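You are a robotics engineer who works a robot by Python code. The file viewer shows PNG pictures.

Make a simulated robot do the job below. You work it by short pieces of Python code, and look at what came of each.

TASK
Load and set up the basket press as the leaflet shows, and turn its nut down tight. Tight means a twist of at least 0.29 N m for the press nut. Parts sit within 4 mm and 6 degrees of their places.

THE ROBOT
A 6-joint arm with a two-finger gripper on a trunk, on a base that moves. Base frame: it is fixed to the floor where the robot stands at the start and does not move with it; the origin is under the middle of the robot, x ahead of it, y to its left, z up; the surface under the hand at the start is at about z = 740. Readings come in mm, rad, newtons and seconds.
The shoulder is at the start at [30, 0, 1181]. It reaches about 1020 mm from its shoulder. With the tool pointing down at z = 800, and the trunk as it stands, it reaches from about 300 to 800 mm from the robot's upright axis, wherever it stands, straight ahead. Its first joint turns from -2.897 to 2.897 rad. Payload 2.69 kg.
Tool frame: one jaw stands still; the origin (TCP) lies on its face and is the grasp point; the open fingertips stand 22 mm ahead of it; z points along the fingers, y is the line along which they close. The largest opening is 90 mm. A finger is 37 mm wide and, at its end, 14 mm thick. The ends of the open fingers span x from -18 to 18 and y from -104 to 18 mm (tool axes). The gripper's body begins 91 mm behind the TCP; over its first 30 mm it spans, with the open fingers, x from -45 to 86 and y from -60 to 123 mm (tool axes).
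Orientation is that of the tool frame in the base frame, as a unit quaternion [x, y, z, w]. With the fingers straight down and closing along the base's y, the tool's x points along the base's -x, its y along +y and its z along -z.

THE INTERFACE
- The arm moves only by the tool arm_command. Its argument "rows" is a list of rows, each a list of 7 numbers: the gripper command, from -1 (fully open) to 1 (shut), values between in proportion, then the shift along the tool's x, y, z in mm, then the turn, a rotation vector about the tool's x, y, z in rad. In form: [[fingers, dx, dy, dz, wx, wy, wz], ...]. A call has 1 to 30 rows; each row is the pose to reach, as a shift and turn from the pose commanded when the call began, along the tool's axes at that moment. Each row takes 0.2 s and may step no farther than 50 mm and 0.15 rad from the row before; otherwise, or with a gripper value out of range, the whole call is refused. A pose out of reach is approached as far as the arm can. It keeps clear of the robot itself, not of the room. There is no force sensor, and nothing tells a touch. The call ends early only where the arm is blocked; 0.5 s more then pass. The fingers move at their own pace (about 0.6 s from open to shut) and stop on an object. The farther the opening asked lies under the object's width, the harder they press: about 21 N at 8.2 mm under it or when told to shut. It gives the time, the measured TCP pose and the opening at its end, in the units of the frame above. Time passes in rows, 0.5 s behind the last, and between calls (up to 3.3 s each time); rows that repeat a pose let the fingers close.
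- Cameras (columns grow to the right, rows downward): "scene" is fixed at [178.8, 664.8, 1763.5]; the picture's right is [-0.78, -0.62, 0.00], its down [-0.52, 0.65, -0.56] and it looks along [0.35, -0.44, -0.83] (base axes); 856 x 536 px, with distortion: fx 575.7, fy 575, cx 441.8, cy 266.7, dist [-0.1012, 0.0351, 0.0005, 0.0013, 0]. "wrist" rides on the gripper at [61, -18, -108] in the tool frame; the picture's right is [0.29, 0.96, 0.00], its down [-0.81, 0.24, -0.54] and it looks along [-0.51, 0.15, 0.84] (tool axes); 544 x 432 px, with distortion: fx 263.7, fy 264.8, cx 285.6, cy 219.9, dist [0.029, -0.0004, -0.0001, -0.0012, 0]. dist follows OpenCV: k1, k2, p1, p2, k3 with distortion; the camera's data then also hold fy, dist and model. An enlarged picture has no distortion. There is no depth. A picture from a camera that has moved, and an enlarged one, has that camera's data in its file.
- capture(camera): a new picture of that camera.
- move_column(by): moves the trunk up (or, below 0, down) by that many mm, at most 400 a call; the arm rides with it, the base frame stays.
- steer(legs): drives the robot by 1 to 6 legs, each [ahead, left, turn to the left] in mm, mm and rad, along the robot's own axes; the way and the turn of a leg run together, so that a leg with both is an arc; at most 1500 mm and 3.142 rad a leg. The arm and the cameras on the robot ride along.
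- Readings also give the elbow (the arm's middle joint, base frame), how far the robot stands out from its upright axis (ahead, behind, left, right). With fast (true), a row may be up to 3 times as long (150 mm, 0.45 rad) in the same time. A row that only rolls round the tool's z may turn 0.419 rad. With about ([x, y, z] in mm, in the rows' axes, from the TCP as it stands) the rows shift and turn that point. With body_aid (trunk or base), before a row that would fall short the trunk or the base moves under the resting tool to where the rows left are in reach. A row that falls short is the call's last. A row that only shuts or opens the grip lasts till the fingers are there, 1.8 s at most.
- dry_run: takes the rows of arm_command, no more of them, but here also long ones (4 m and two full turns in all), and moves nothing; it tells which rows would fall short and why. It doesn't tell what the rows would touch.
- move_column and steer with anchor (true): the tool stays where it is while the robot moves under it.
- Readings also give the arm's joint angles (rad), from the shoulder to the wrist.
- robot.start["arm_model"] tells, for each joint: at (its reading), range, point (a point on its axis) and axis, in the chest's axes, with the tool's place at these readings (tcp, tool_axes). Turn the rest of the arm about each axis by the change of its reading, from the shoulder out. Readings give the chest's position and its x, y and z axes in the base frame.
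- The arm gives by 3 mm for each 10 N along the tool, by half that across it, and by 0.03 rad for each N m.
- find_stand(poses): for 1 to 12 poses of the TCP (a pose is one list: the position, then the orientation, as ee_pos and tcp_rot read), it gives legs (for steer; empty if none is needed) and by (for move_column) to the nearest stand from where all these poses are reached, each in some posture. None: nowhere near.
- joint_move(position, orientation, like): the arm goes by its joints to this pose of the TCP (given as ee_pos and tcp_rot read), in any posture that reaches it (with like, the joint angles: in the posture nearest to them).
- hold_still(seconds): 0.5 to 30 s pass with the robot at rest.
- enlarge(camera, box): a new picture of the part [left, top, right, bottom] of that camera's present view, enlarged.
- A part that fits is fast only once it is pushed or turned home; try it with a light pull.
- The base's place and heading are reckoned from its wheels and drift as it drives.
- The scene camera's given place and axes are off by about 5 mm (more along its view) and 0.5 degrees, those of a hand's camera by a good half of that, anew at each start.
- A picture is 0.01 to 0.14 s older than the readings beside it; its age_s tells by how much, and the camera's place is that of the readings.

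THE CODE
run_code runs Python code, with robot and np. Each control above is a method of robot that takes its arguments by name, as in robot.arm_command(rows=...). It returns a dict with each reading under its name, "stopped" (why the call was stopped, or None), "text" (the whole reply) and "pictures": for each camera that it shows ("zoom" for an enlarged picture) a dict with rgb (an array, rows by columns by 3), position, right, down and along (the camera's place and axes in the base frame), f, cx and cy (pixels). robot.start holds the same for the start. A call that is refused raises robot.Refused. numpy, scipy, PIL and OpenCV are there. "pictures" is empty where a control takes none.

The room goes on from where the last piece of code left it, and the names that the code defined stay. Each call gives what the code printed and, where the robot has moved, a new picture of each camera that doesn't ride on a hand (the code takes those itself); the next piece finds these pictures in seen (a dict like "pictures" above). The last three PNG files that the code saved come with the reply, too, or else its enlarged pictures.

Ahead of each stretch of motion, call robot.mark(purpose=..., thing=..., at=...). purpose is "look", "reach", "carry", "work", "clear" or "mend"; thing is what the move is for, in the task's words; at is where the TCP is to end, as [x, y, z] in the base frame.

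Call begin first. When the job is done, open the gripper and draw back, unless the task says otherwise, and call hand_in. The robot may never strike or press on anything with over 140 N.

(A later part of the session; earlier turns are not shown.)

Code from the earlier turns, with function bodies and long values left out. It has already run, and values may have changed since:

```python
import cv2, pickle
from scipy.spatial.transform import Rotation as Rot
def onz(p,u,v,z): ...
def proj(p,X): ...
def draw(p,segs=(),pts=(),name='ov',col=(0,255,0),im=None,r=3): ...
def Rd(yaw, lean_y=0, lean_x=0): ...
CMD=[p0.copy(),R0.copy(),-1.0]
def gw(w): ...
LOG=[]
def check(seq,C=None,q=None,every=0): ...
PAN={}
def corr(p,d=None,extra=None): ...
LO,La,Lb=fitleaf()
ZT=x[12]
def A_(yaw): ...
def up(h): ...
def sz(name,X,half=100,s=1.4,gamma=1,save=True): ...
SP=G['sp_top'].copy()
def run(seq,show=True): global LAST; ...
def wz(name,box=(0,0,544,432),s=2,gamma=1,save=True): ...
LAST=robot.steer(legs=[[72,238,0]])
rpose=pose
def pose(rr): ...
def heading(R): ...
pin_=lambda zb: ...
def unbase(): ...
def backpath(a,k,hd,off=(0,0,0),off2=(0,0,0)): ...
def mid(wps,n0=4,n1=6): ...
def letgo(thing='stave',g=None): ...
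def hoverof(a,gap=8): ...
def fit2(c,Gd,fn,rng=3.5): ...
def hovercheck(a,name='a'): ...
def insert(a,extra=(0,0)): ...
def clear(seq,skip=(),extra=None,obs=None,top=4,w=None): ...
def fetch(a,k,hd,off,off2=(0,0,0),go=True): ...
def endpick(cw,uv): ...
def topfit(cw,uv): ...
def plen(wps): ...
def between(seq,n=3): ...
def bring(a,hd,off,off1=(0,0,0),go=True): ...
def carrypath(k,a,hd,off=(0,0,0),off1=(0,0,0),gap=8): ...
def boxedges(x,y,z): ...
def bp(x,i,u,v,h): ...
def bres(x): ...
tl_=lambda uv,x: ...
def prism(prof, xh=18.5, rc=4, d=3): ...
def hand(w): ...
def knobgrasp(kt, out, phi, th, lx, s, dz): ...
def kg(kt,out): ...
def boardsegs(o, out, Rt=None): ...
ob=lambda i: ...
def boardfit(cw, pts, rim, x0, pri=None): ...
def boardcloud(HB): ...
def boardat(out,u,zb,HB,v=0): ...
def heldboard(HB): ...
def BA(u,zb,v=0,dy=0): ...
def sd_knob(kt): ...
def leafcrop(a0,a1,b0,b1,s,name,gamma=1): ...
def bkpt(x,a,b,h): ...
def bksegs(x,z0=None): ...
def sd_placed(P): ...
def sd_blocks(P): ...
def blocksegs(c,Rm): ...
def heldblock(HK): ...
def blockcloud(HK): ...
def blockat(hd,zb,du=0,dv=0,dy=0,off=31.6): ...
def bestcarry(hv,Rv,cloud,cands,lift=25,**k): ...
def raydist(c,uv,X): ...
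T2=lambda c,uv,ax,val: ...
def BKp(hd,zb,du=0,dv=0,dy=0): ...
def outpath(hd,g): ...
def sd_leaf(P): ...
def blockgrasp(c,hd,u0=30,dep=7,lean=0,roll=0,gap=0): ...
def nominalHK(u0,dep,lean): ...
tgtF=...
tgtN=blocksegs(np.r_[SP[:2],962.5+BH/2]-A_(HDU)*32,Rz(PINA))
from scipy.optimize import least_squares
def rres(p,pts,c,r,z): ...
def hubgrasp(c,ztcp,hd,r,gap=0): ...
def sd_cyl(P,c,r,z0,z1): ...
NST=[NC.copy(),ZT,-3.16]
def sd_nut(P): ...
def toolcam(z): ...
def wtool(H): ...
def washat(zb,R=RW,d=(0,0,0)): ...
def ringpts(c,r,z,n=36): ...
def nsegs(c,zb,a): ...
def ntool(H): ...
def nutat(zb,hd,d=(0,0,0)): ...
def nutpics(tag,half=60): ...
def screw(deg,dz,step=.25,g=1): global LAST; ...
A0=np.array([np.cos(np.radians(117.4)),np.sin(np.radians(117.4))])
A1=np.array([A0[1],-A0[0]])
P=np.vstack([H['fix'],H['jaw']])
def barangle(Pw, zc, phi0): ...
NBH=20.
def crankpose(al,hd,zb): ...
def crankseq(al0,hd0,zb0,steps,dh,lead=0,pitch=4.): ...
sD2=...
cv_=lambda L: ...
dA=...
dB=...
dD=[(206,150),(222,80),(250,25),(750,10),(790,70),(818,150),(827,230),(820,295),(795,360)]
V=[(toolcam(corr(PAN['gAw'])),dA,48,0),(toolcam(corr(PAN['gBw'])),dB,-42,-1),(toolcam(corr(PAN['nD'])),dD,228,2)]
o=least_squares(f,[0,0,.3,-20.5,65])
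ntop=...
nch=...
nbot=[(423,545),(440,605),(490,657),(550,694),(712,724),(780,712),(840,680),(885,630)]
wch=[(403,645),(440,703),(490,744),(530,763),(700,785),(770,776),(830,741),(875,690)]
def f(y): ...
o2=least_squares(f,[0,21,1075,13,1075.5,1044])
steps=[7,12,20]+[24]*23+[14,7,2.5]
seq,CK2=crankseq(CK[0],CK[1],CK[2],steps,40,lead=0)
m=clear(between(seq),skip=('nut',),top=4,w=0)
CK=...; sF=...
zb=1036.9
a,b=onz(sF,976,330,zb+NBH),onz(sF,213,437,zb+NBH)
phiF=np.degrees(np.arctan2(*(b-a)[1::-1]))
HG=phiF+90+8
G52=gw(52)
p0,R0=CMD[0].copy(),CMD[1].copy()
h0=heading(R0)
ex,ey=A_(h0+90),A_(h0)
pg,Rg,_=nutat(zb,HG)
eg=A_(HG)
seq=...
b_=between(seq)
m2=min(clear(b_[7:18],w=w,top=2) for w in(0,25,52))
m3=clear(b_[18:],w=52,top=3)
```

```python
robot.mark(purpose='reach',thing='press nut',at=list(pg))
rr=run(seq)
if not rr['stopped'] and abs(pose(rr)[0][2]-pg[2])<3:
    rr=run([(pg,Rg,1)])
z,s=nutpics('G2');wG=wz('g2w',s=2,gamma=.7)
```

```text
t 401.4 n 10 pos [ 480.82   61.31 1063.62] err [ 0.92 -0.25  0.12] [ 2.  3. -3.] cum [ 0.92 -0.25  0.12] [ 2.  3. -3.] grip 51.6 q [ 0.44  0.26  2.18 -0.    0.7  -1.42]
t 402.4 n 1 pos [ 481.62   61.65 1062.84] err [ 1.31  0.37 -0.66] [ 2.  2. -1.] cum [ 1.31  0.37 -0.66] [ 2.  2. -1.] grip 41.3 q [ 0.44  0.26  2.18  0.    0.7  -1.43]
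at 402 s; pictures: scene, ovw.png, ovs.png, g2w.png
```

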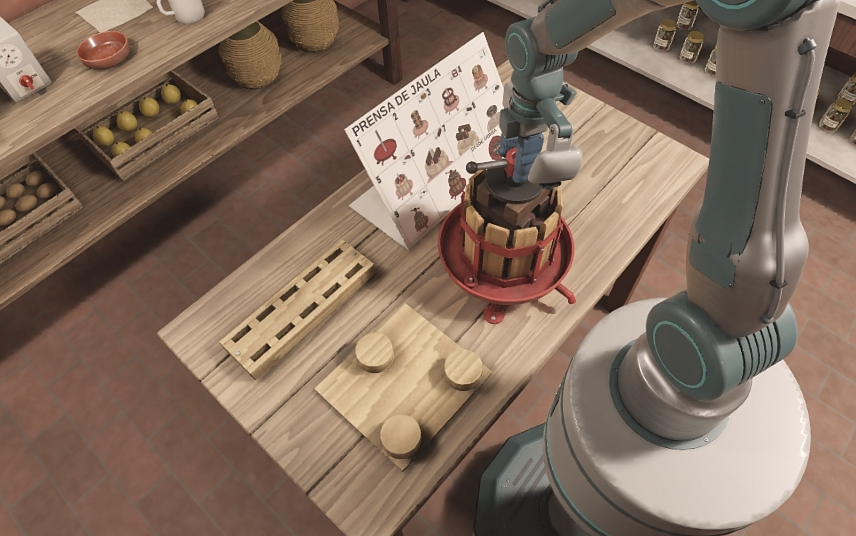

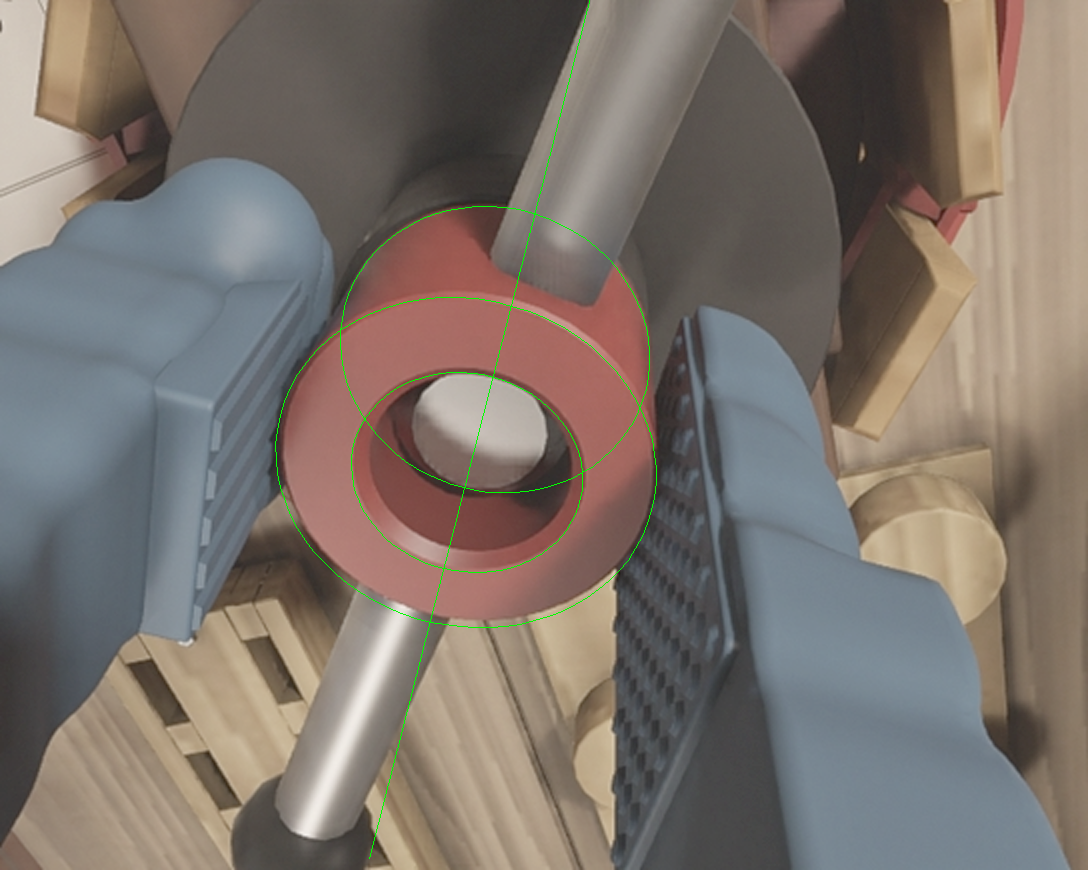

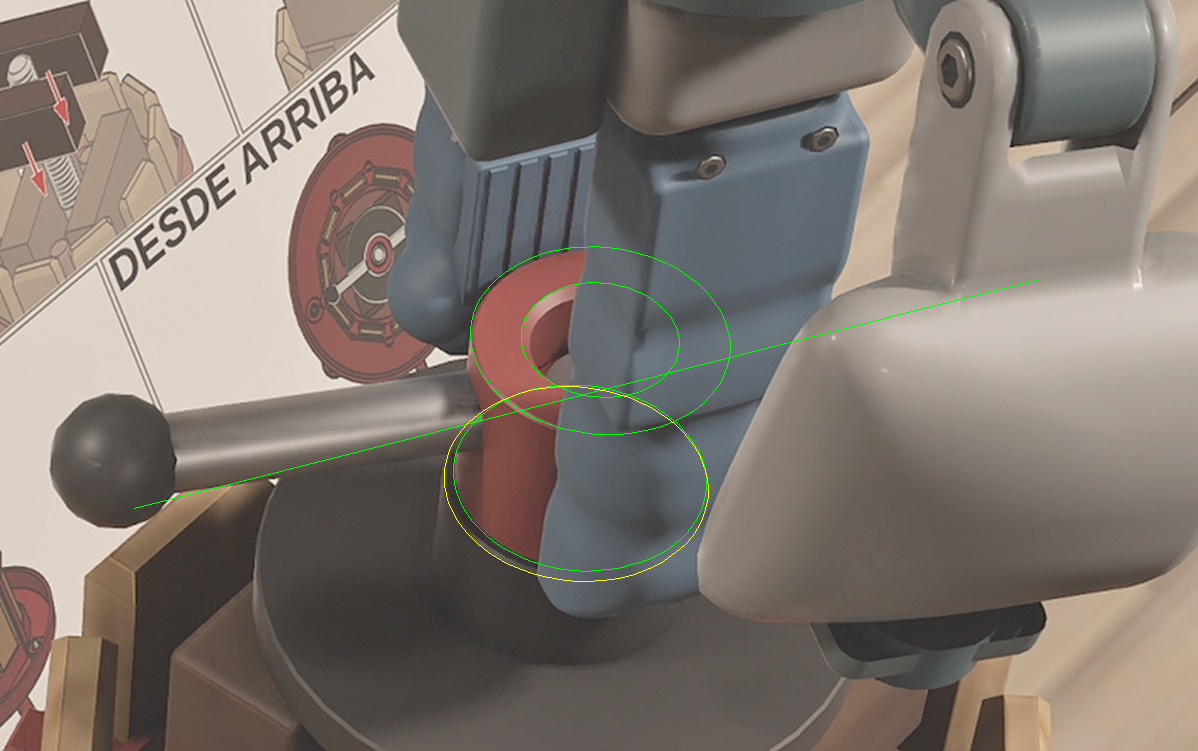

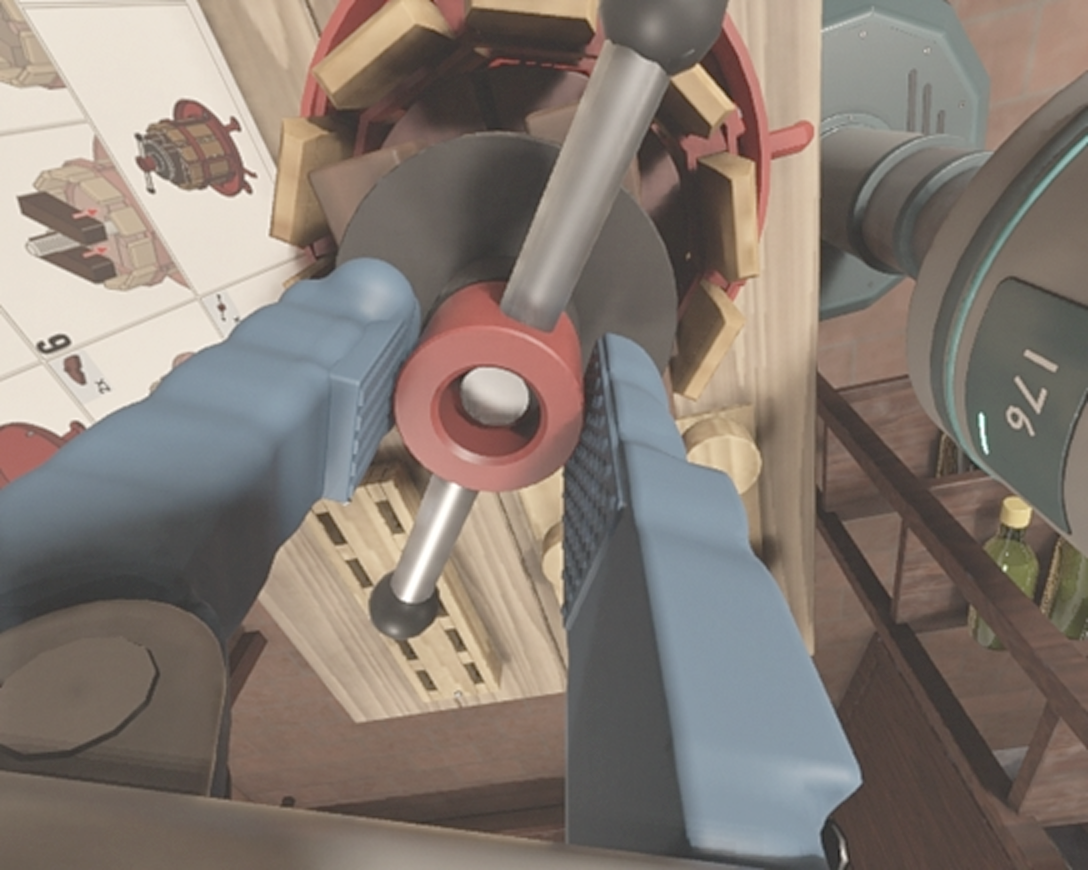

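```python
TW=[]
def barline(a,H=np.array([.9,-20.3,6.6])): e=np.array([np.cos(np.radians(a)),np.sin(np.radians(a)),0]);return np.array([H-e*80,H+e*80])
def twpic(tag,a0=8.3):
    w=wz('tw'+tag,s=2,gamma=.7,save=False);wt=toolcam(w);TW.append((tag,heading(CMD[1]),LOG[-1],w))
    draw(wt,[barline(a0)],pts=list(barline(a0)),name='ovw')
    e1=Rot.from_matrix(pose(LAST)[1]@CMD[1].T).as_rotvec()[2];e2=Rot.from_matrix(rpose(LAST)[1]@CMD[1].T).as_rotvec()[2]
    q=np.array(LAST['joint angles']);print(tag,'hd',round(heading(CMD[1]),1),'lag cam/pose mrad',round(e1*1e3,1),round(e2*1e3,1),'joints',round((np.radians(90-heading(CMD[1]))-q[0]-q[6]+np.pi)%(2*np.pi)*1e3-np.pi*1e3,1),'grip',LAST['grip_width'])
    return w
twpic('0')
robot.mark(purpose='work',thing='press nut',at=list(nutat(1036,HG-60)[0]))
rr=screw(60,.65,.148)
twpic('1');sz('t1',np.r_[SP[:2],1058],half=36,s=1.6,gamma=.6);None
```

```text
0 hd 146.7 lag cam/pose mrad -1.4 -1.1 joints -1.4 grip 41.3
t 404.5 n 9 pos [ 500.62   70.36 1063.42] err [1.59 0.01 0.57] [1. 1. 0.] grip 41.3 q [ 0.4   0.29  2.14  0.    0.72 -0.35] None
1 hd 86.7 lag cam/pose mrad 0.3 2.6 joints 2.8 grip 41.3
at 405 s; pictures: scene, ovw.png, t1.png
```

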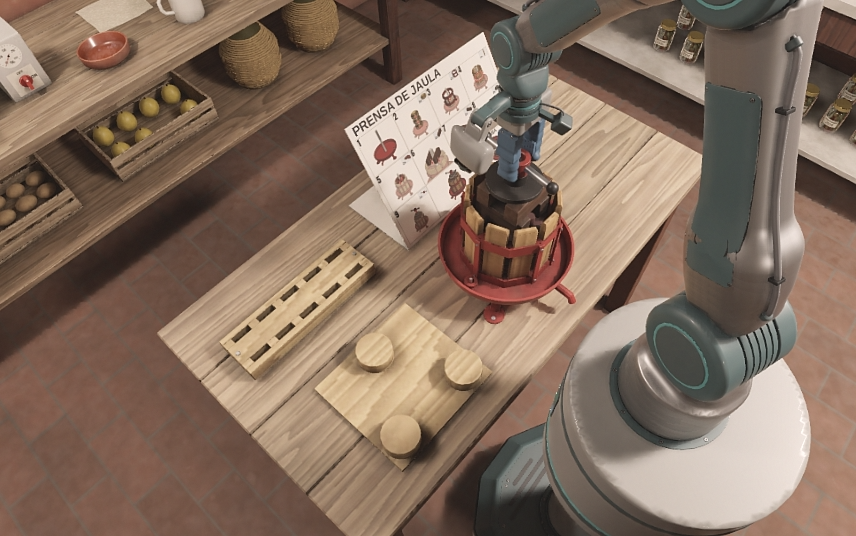

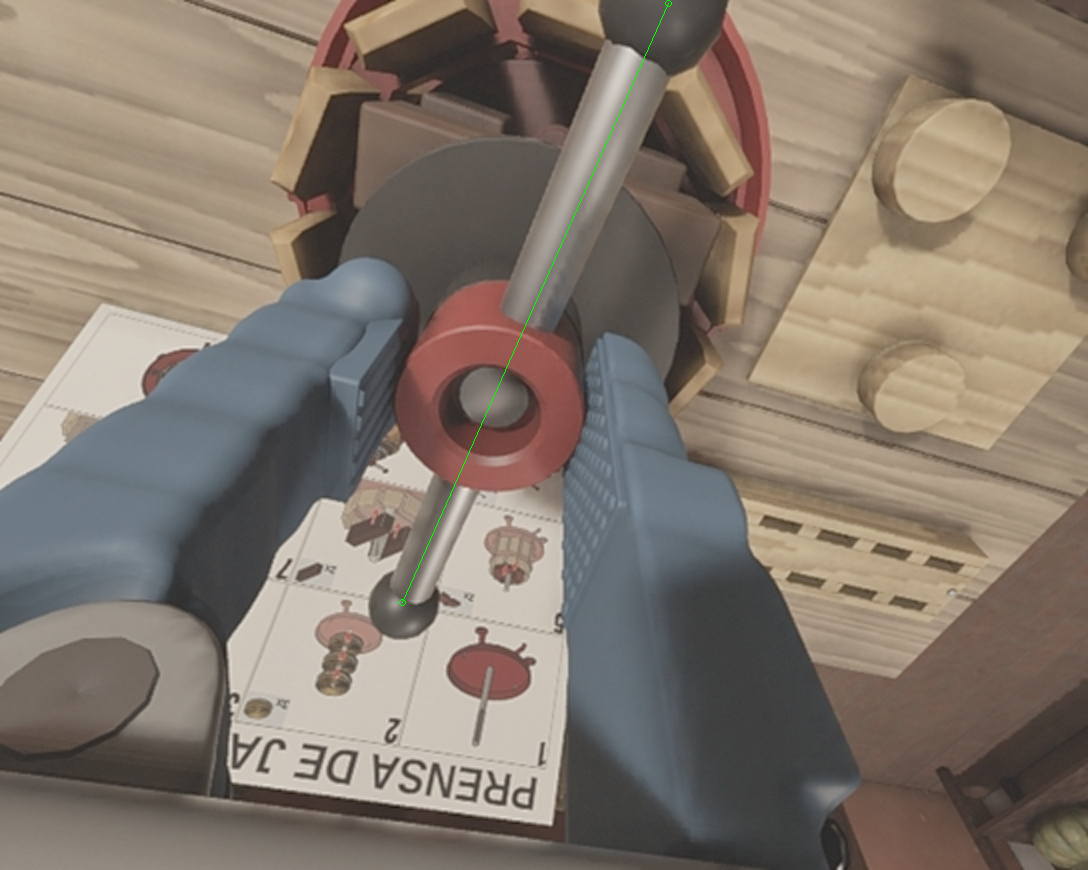

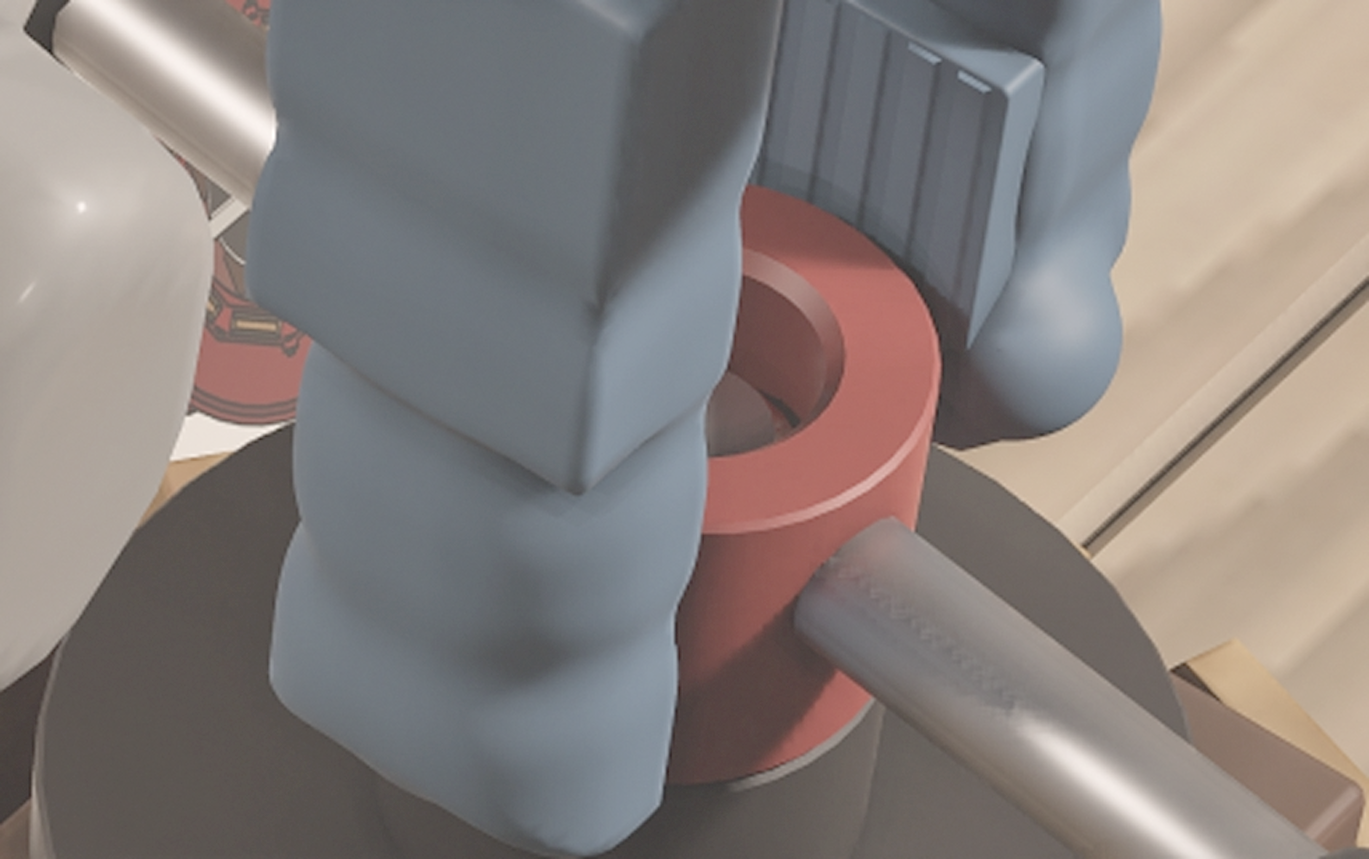

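```python
rr=screw(35,.39,.148)
twpic('2');sz('t2',np.r_[SP[:2],1058],half=36,s=1.6,gamma=.6);None
```

```text
t 406.1 n 6 pos [ 511.07   64.56 1061.8 ] err [ 0.41 -1.18 -0.66] [2. 1. 2.] grip 41.3 q [0.4  0.31 2.1  0.   0.73 0.27] None
2 hd 51.7 lag cam/pose mrad 2.3 3.3 joints 2.7 grip 41.3
at 406 s; pictures: scene, ovw.png, t2.png
```

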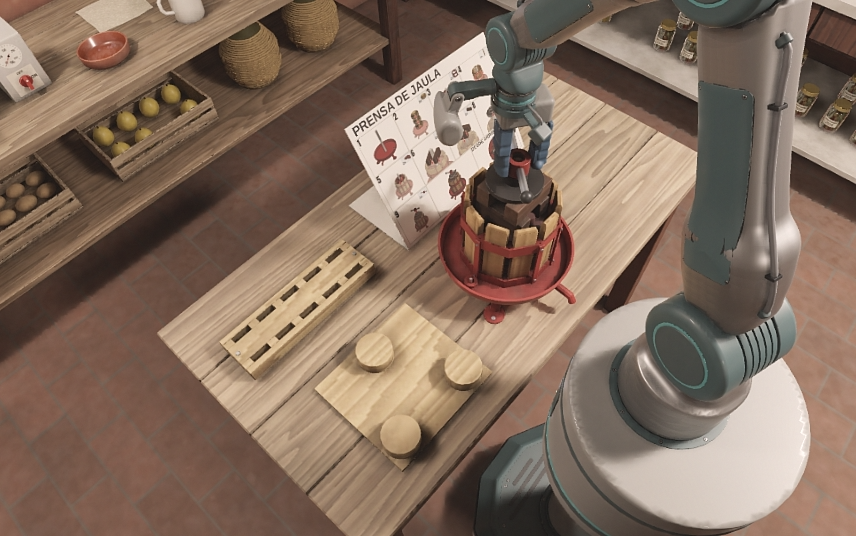

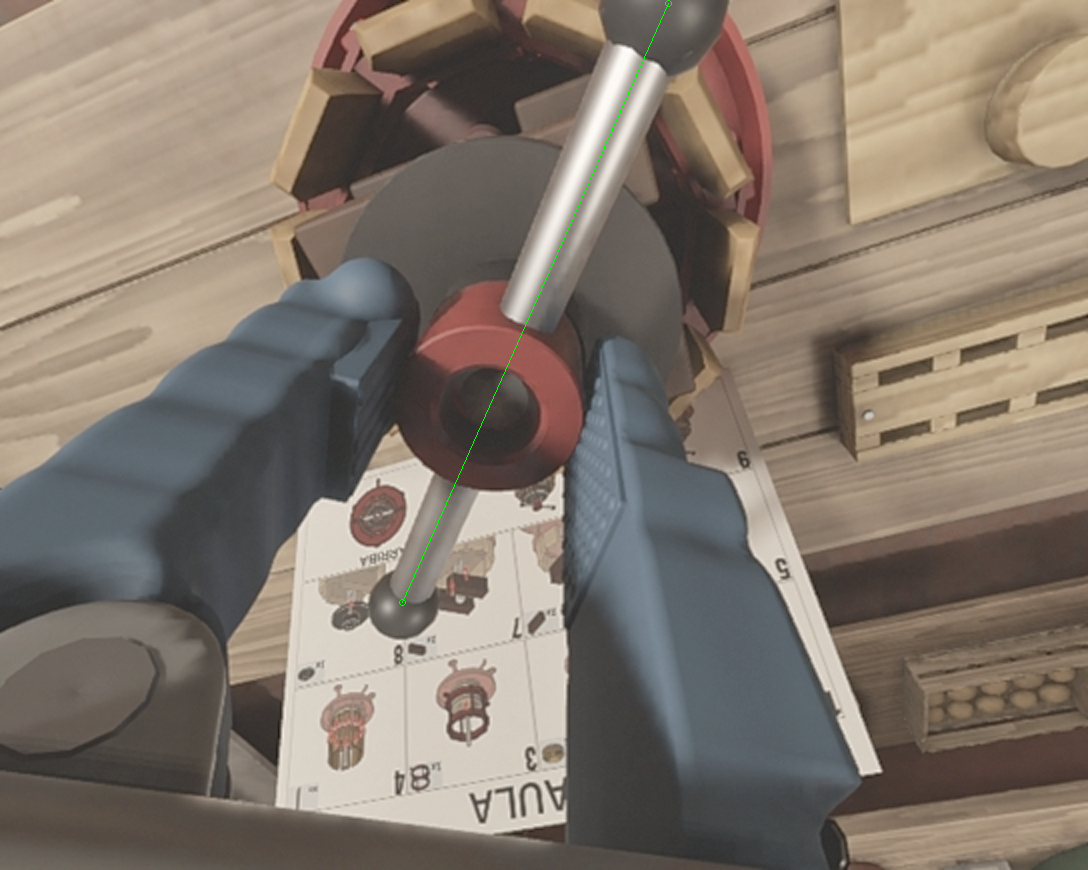

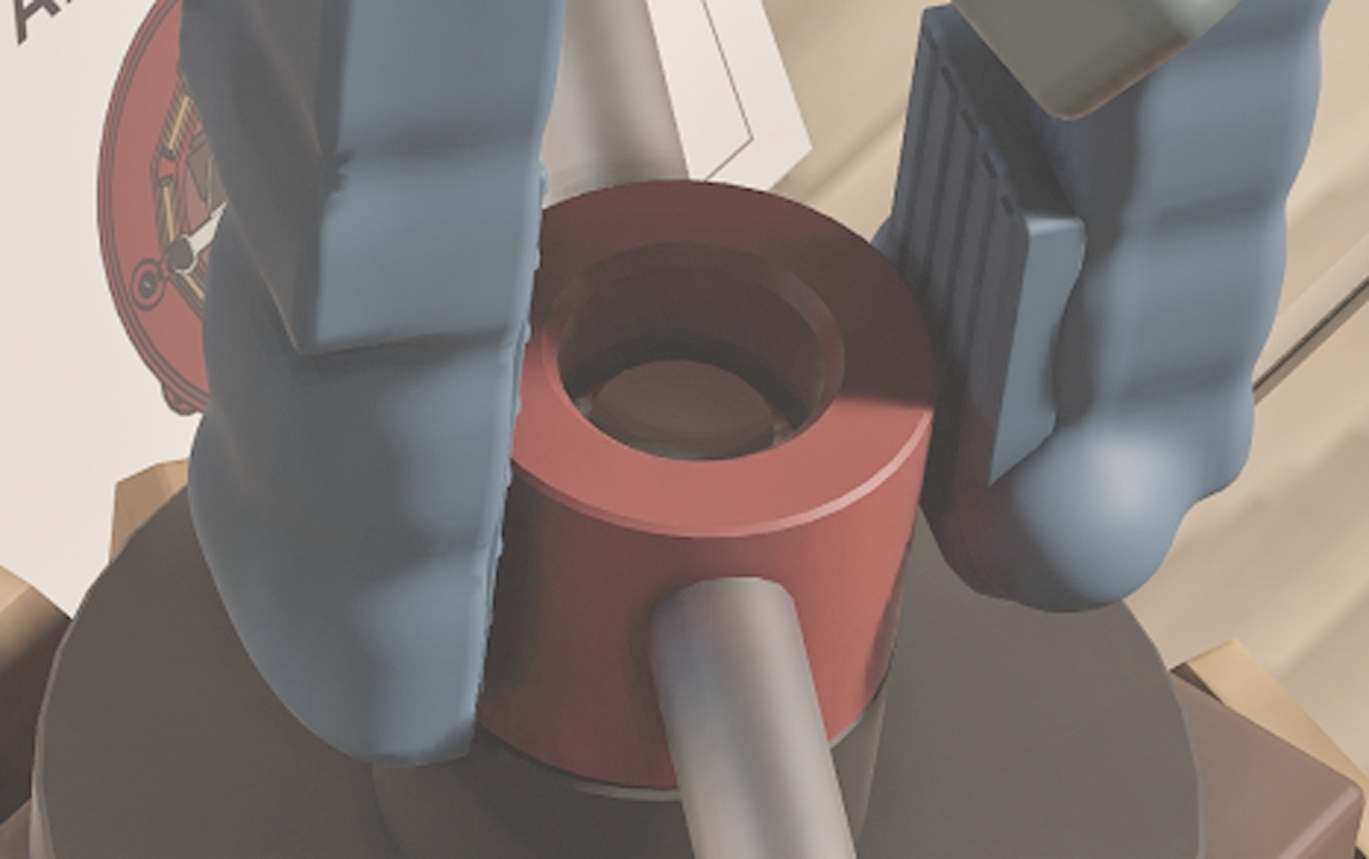

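```python
rr=screw(38,.42,.148)
twpic('3');sz('t3',np.r_[SP[:2],1058],half=36,s=1.6,gamma=.6);None
```

```text
t 407.7 n 6 pos [ 518.1    56.1  1061.83] err [ 0.29  1.86 -0.21] [ 7. -0. -3.] grip 40.1 q [0.42 0.33 2.07 0.01 0.74 0.91] None
3 hd 13.7 lag cam/pose mrad -3.3 -3.5 joints 1.9 grip 40.1
at 408 s; pictures: scene, ovw.png, t3.png
```

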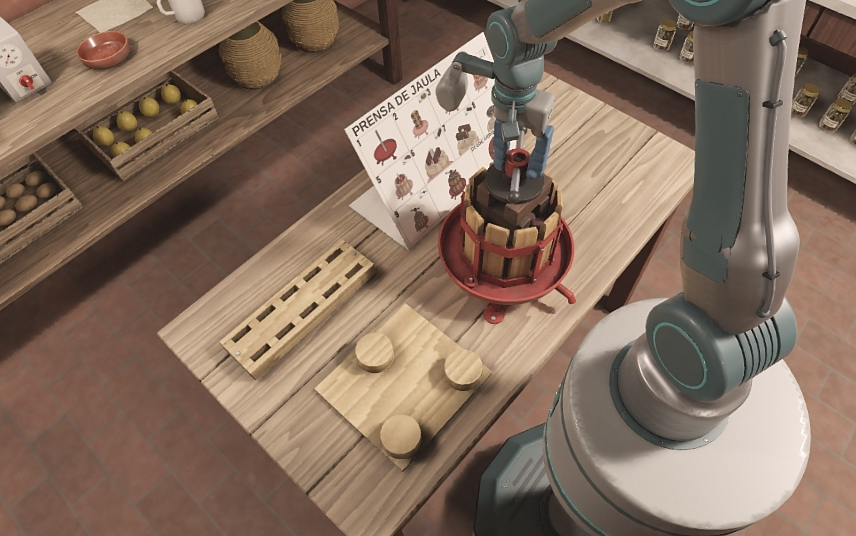

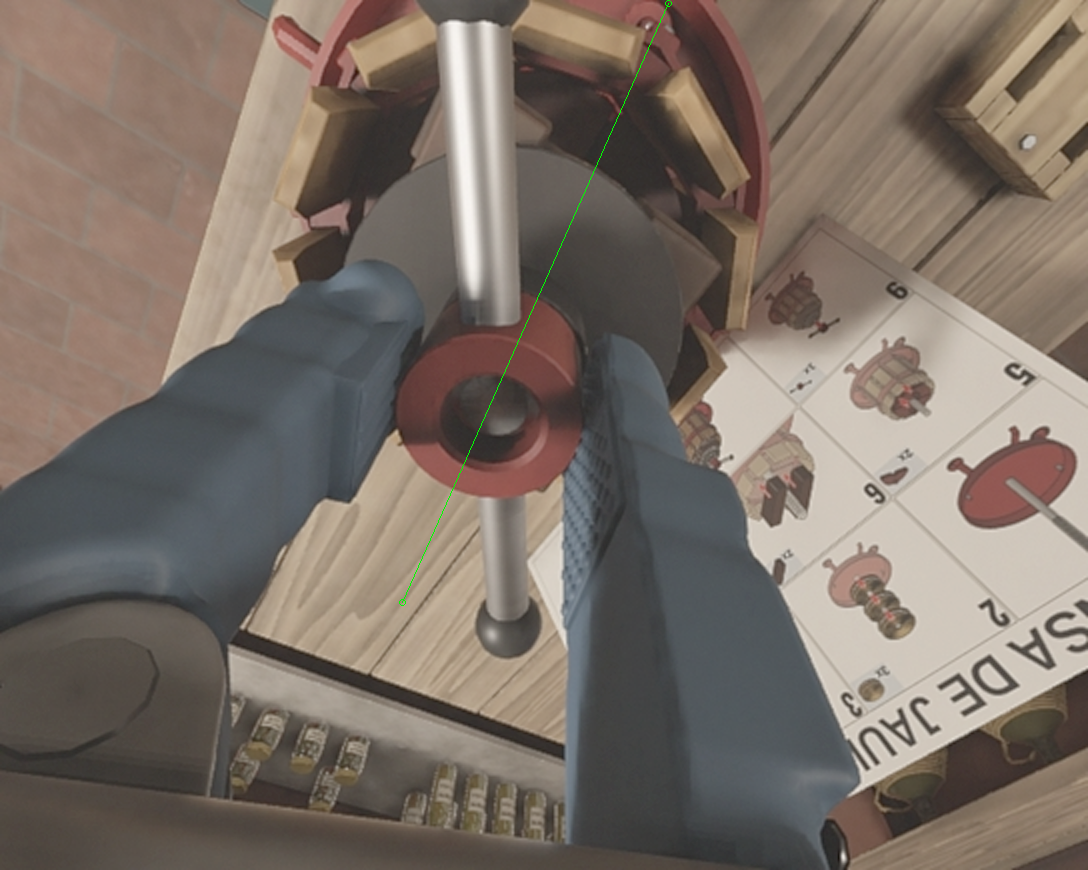

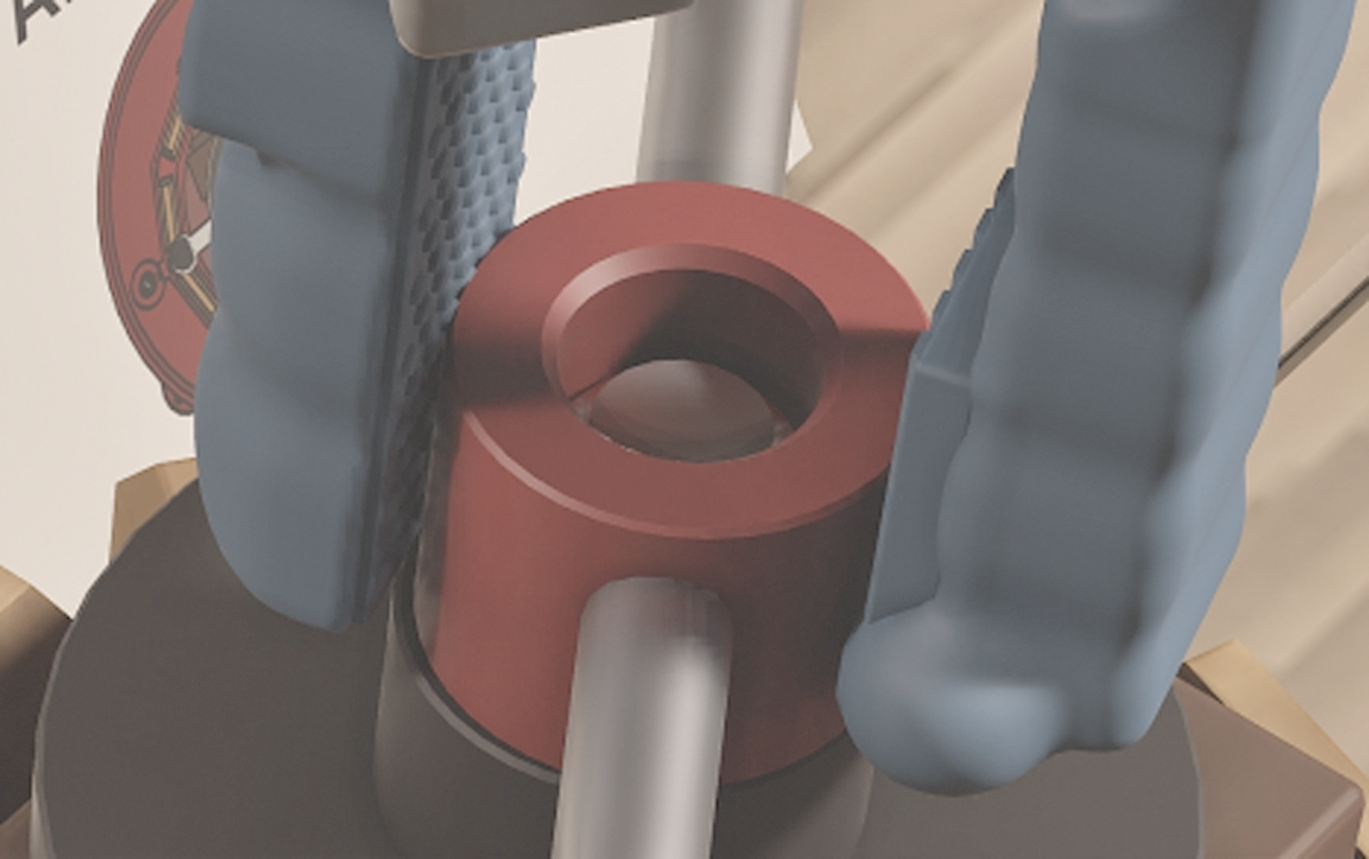

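```python
Ln=np.cross(La,Lb);Ln/=np.linalg.norm(Ln)
def camat(wt,p,R):
    q=dict(wt);q.update(position=p+R@wt['position'],right=R@wt['right'],down=R@wt['down'],along=R@wt['along']);return q
def cmdpose(i):
    hd=TW[i][1];dzs={'0':0,'1':.65,'2':1.04,'3':1.46};return nutat(1036.9-dzs.get(TW[i][0],1.46),hd)[:2]
def rays(c,uv):
    return (uv[:,:1]-c['cx'])/c['f']*np.array(c['right'])+(uv[:,1:]-c['cy'])/c['f']*np.array(c['down'])+np.array(c['along'])
def world(c,uv):
    d=rays(c,uv);o=np.array(c['position']);t=(ZT-o[2])/d[:,2];X=o+d*t[:,None]
    tl=((LO-o)@Ln)/(d@Ln);XL=o+d*tl[:,None];a,b=(XL-LO)@La,(XL-LO)@Lb
    isl=(tl>0)&(a>0)&(a<420)&(b>0)&(b<295)
    X[isl]=XL[isl]
    ok=isl|((t>0)&(X[:,0]>320)&(X[:,0]<830)&(X[:,1]>-490)&(X[:,1]<600))
    return X,ok,isl
HM=np.full((870,1088),255,'u1');cv2.fillPoly(HM,[np.array([(0,470),(260,290),(260,0),(790,0),(790,440),(880,780),(1088,850),(1088,870),(0,870)]),],0);cv2.fillPoly(HM,[np.array([(330,520),(550,520),(550,780),(250,780),(250,640)])],255)
def lagpic(i,j,show=False):
    ci=camat(toolcam(TW[i][3]),*cmdpose(i));wt=toolcam(TW[j][3]);pj,Rj=cmdpose(j);cj=camat(wt,pj,Rj)
    U,V_=np.meshgrid(np.arange(1088.),np.arange(870.));X,ok,_=world(ci,np.c_[U.ravel(),V_.ravel()])
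    m=proj(cj,X).reshape(870,1088,2).astype('f4');g=lambda c:cv2.cvtColor(c['rgb'],cv2.COLOR_RGB2GRAY)
    def hp(a):a=cv2.GaussianBlur(a.astype('f4'),(0,0),1.2);b=cv2.GaussianBlur(a,(0,0),10);return np.clip((a/(b+1)-1)*400+128,0,255).astype('u1')
    W=cv2.remap(g(cj),m[...,0],m[...,1],cv2.INTER_LINEAR);M=cv2.remap(HM,m[...,0],m[...,1],cv2.INTER_NEAREST)&HM&(ok.reshape(870,1088)*255).astype('u1');M=cv2.erode(M,np.ones((25,25),'u1'))
    A,B=hp(g(ci)),hp(W);f0=cv2.goodFeaturesToTrack(A,500,.01,10,mask=M,blockSize=9)
    f1,st,_=cv2.calcOpticalFlowPyrLK(A,B,f0,None,winSize=(25,25),maxLevel=2);fb,_,_=cv2.calcOpticalFlowPyrLK(B,A,f1,None,winSize=(25,25),maxLevel=2)
    k=(st[:,0]==1)&(np.linalg.norm(fb-f0,axis=2)[:,0]<.3);X0,_,il=world(ci,f0[k,0].astype(float));X1,_,_=world(ci,f1[k,0].astype(float));uv=proj(cj,X1)
    def f(x): return np.r_[(proj(camat(wt,pj+x[:3],Rot.from_rotvec(x[3:]*1e-3).as_matrix()@Rj),X0)-uv).ravel(),x[:3]/3*.3]
    o=least_squares(f,np.zeros(6),loss='cauchy',f_scale=.4);r=np.linalg.norm(o.fun[:-3].reshape(-1,2),axis=1)
    print('ref',TW[i][0],'->',TW[j][0],'n',k.sum(),'leaf',il.sum(),'inl',(r<.7).sum(),'dp',o.x[:3].round(2),'drot mrad',o.x[3:].round(1));return o.x
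for i,j in((1,2),(2,3),(1,3),(0,1)):
    try: lagpic(i,j)
    except Exception as e: print(i,j,e)
def barang(w,far):
    X=onz(toolcam(w),*far,6.6);return X
print(barang(TW[3][3],(508,627)),barang(TW[3][3],(476,22)),barang(TW[2][3],(403,605)),barang(TW[2][3],(638,56)))
```

```text
ref 1 -> 2 n 34 leaf 1 inl 18 dp [-0.11 -1.21  0.57] drot mrad [ 1.7 -1.1 -0.2]
ref 2 -> 3 n 33 leaf 0 inl 14 dp [-10.41 -20.2  -30.34] drot mrad [ 87.7 -42.3 -11.4]
ref 1 -> 3 n 64 leaf 64 inl 61 dp [-1.06  0.26  0.65] drot mrad [ 3.4 -0.1 -5.7]
ref 0 -> 1 n 24 leaf 18 inl 20 dp [ 0.   -3.01  0.77] drot mrad [ 5.4 -0.2 12. ]
[-80.03   1.89   6.6 ] [ 68.45 -38.94   6.6 ] [-79.24 -31.69   6.6 ] [ 71.96 -11.14   6.6 ]
at 408 s; pictures: none, as the robot has not moved
```

```python
robot.mark(purpose='work',thing='press nut',at=list(nutat(1035.4,heading(CMD[1])-22)[0]))
rr=screw(22,0,.11)
twpic('4',-34);s4=sz('t4',np.r_[SP[:2],1040],half=85,s=1.4,gamma=.7,save=False)
draw(s4,nsegs(SP,1035.5,119.2)[3:]+[tgtN[0],tgtF[0]],name='ovs');None
```

```text
t 409.2 n 5 pos [ 517.35   46.68 1062.49] err [-0.72  0.38  0.45] [-1. -1. 14.] grip 40.4 q [0.43 0.34 2.06 0.   0.74 1.27] None
4 hd -8.3 lag cam/pose mrad 14.4 13.4 joints 13.9 grip 40.4
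at 409 s; pictures: scene, ovw.png, ovs.png
```

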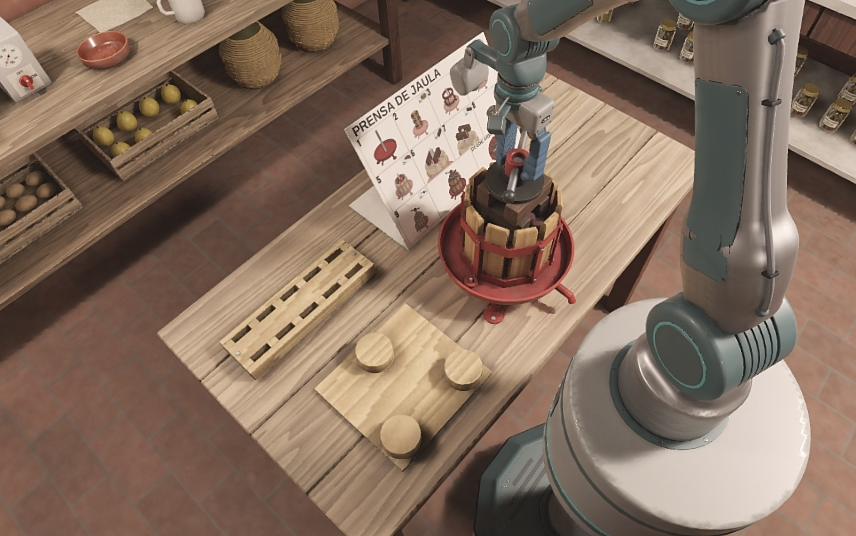

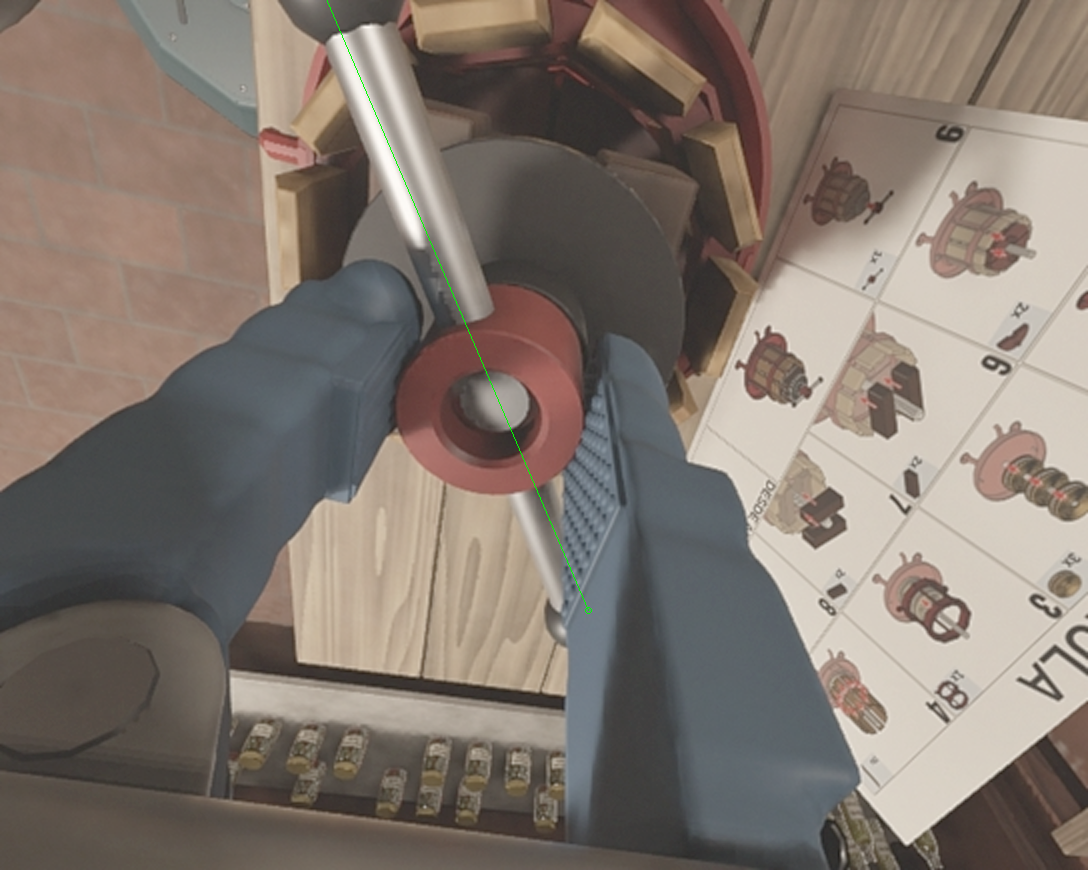

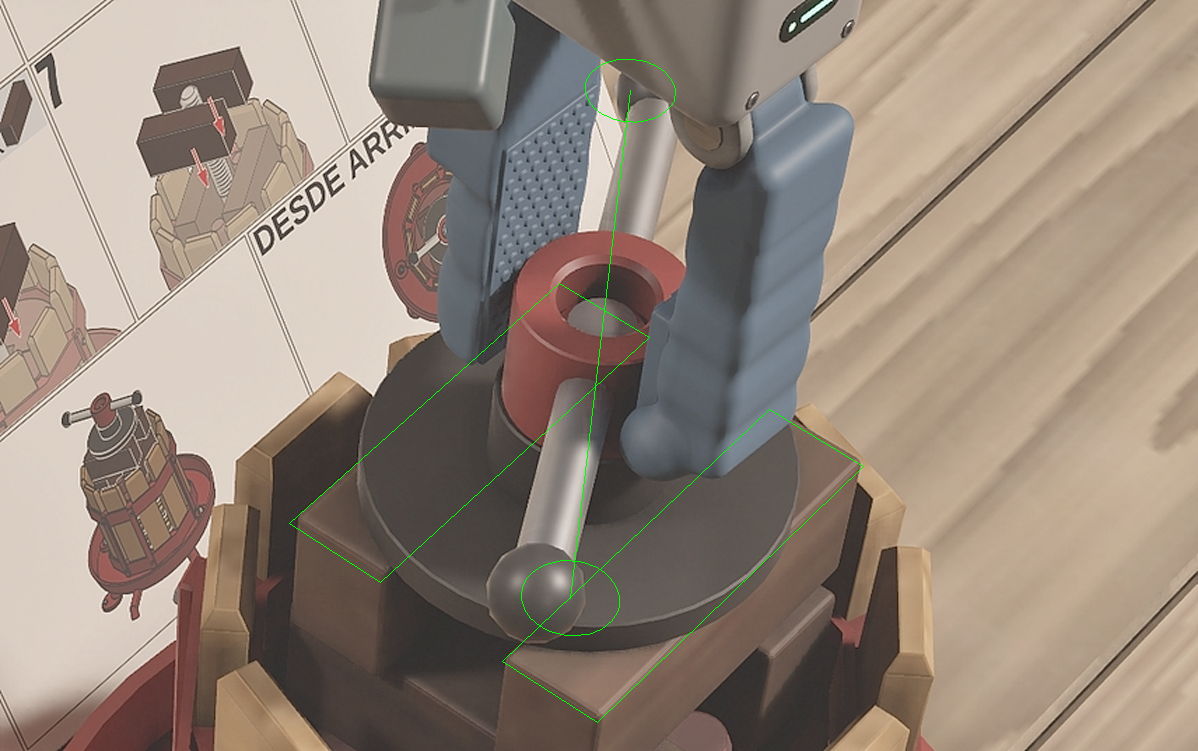

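```python
robot.mark(purpose='work',thing='press nut',at=list(nutat(1035.4,heading(CMD[1])-7)[0]))
rr=screw(7,0,.05)
twpic('5',-34);s5=sz('t5',np.r_[SP[:2],1040],half=85,s=1.4,gamma=.7,save=False)
draw(s5,nsegs(SP,1035.5,113.7)[3:]+[tgtN[0],tgtF[0]],name='ovs');None
```

```text
t 410.0 n 3 pos [ 518.23   46.18 1062.4 ] err [0.71 2.35 0.36] [ 6. -1. 14.] grip 41.8 q [0.44 0.34 2.06 0.01 0.74 1.38] None
5 hd -15.3 lag cam/pose mrad 14.4 13.5 joints 21.1 grip 41.8
at 410 s; pictures: scene, ovw.png, ovs.png
```

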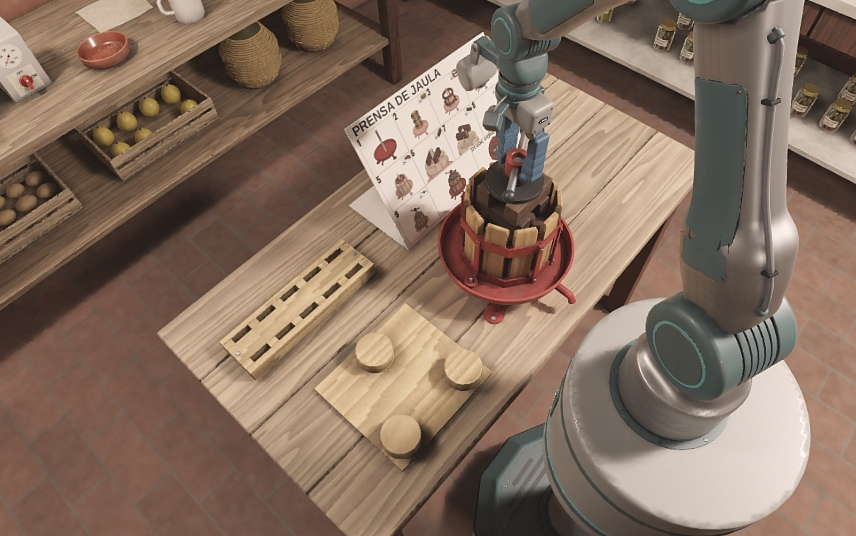

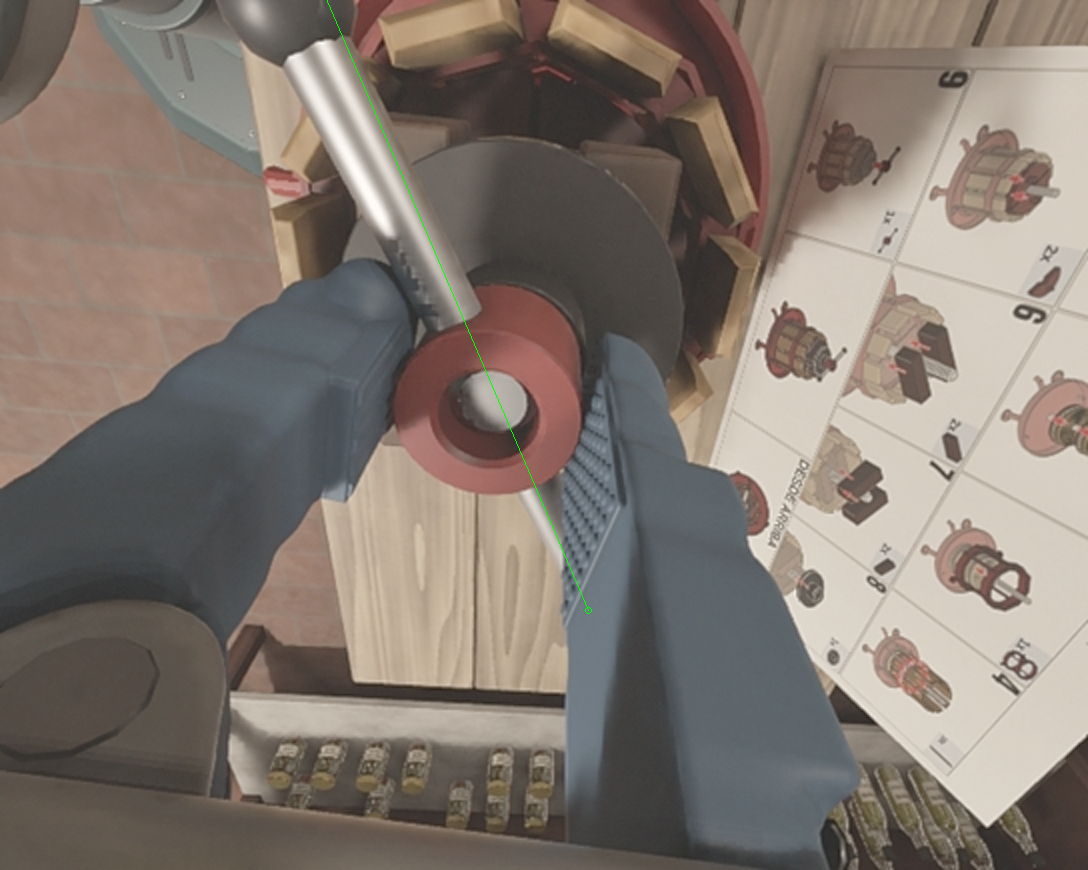

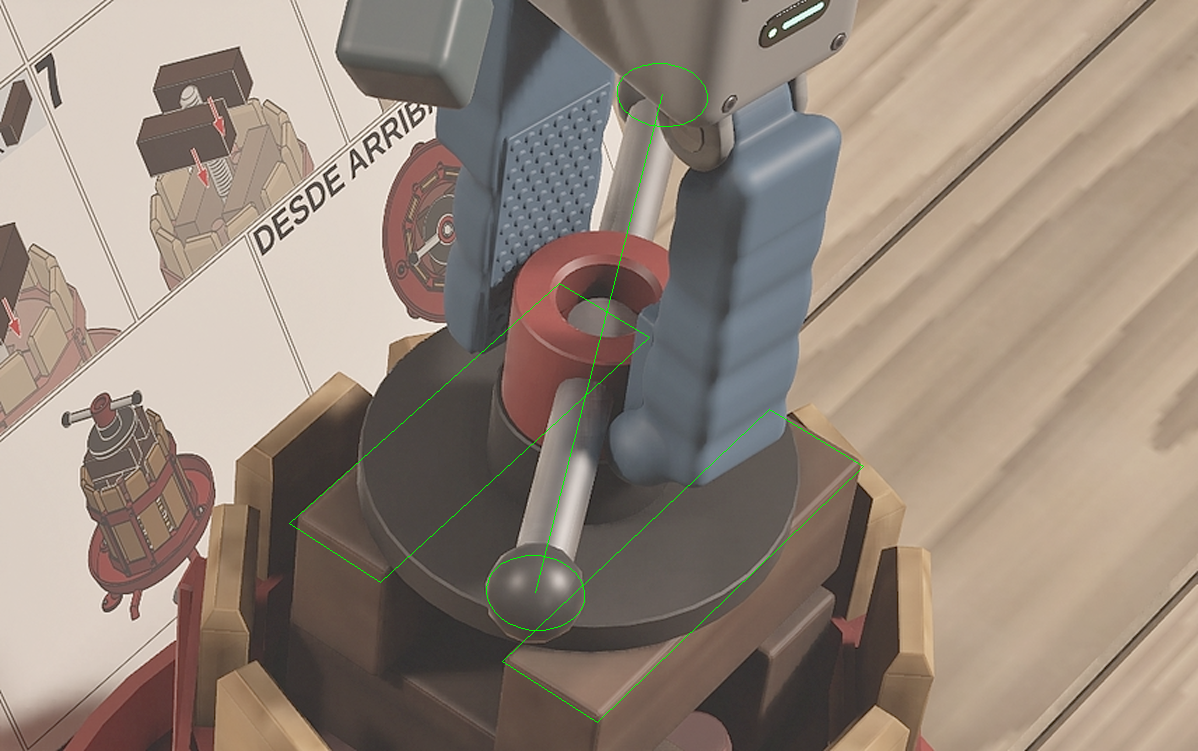

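```python
robot.mark(purpose='work',thing='press nut',at=list(nutat(1035.4,heading(CMD[1])-4.5)[0]))
rr=screw(4.5,0,.03)
twpic('6',-38);s6=sz('t6',np.r_[SP[:2],1040],half=85,s=1.4,gamma=.7,save=False)
draw(s6,nsegs(SP,1035.5,113.7)[3:]+[tgtN[0],tgtF[0]],name='ovs')
for i,j in((3,4),(4,5),(5,6),(4,6),(3,6)):
    try: lagpic(i,j)
    except Exception as e: print(i,j,e)
```

```text
t 410.8 n 3 pos [ 518.44   43.84 1063.29] err [1.44 1.57 1.25] [ 0.  2. 23.] grip 41.8 q [0.44 0.34 2.06 0.   0.74 1.45] None
6 hd -19.8 lag cam/pose mrad 23.4 24.8 joints 26.6 grip 41.8
ref 3 -> 4 n 62 leaf 60 inl 58 dp [ 0.23 -0.4  -0.35] drot mrad [-5.7 -2.6 16.6]
ref 4 -> 5 n 173 leaf 170 inl 169 dp [ 0.52  0.22 -0.  ] drot mrad [ 5.8 -0.7  5.2]
ref 5 -> 6 n 212 leaf 211 inl 212 dp [0.53 0.59 0.03] drot mrad [-6.3  3.6  7.4]
ref 4 -> 6 n 148 leaf 147 inl 148 dp [1.04 0.85 0.04] drot mrad [-0.6  2.9 12.5]
ref 3 -> 6 n 34 leaf 34 inl 33 dp [0.7  1.49 0.09] drot mrad [-8.1 -0.5 26.4]
at 411 s; pictures: scene, ovw.png, ovs.png
```

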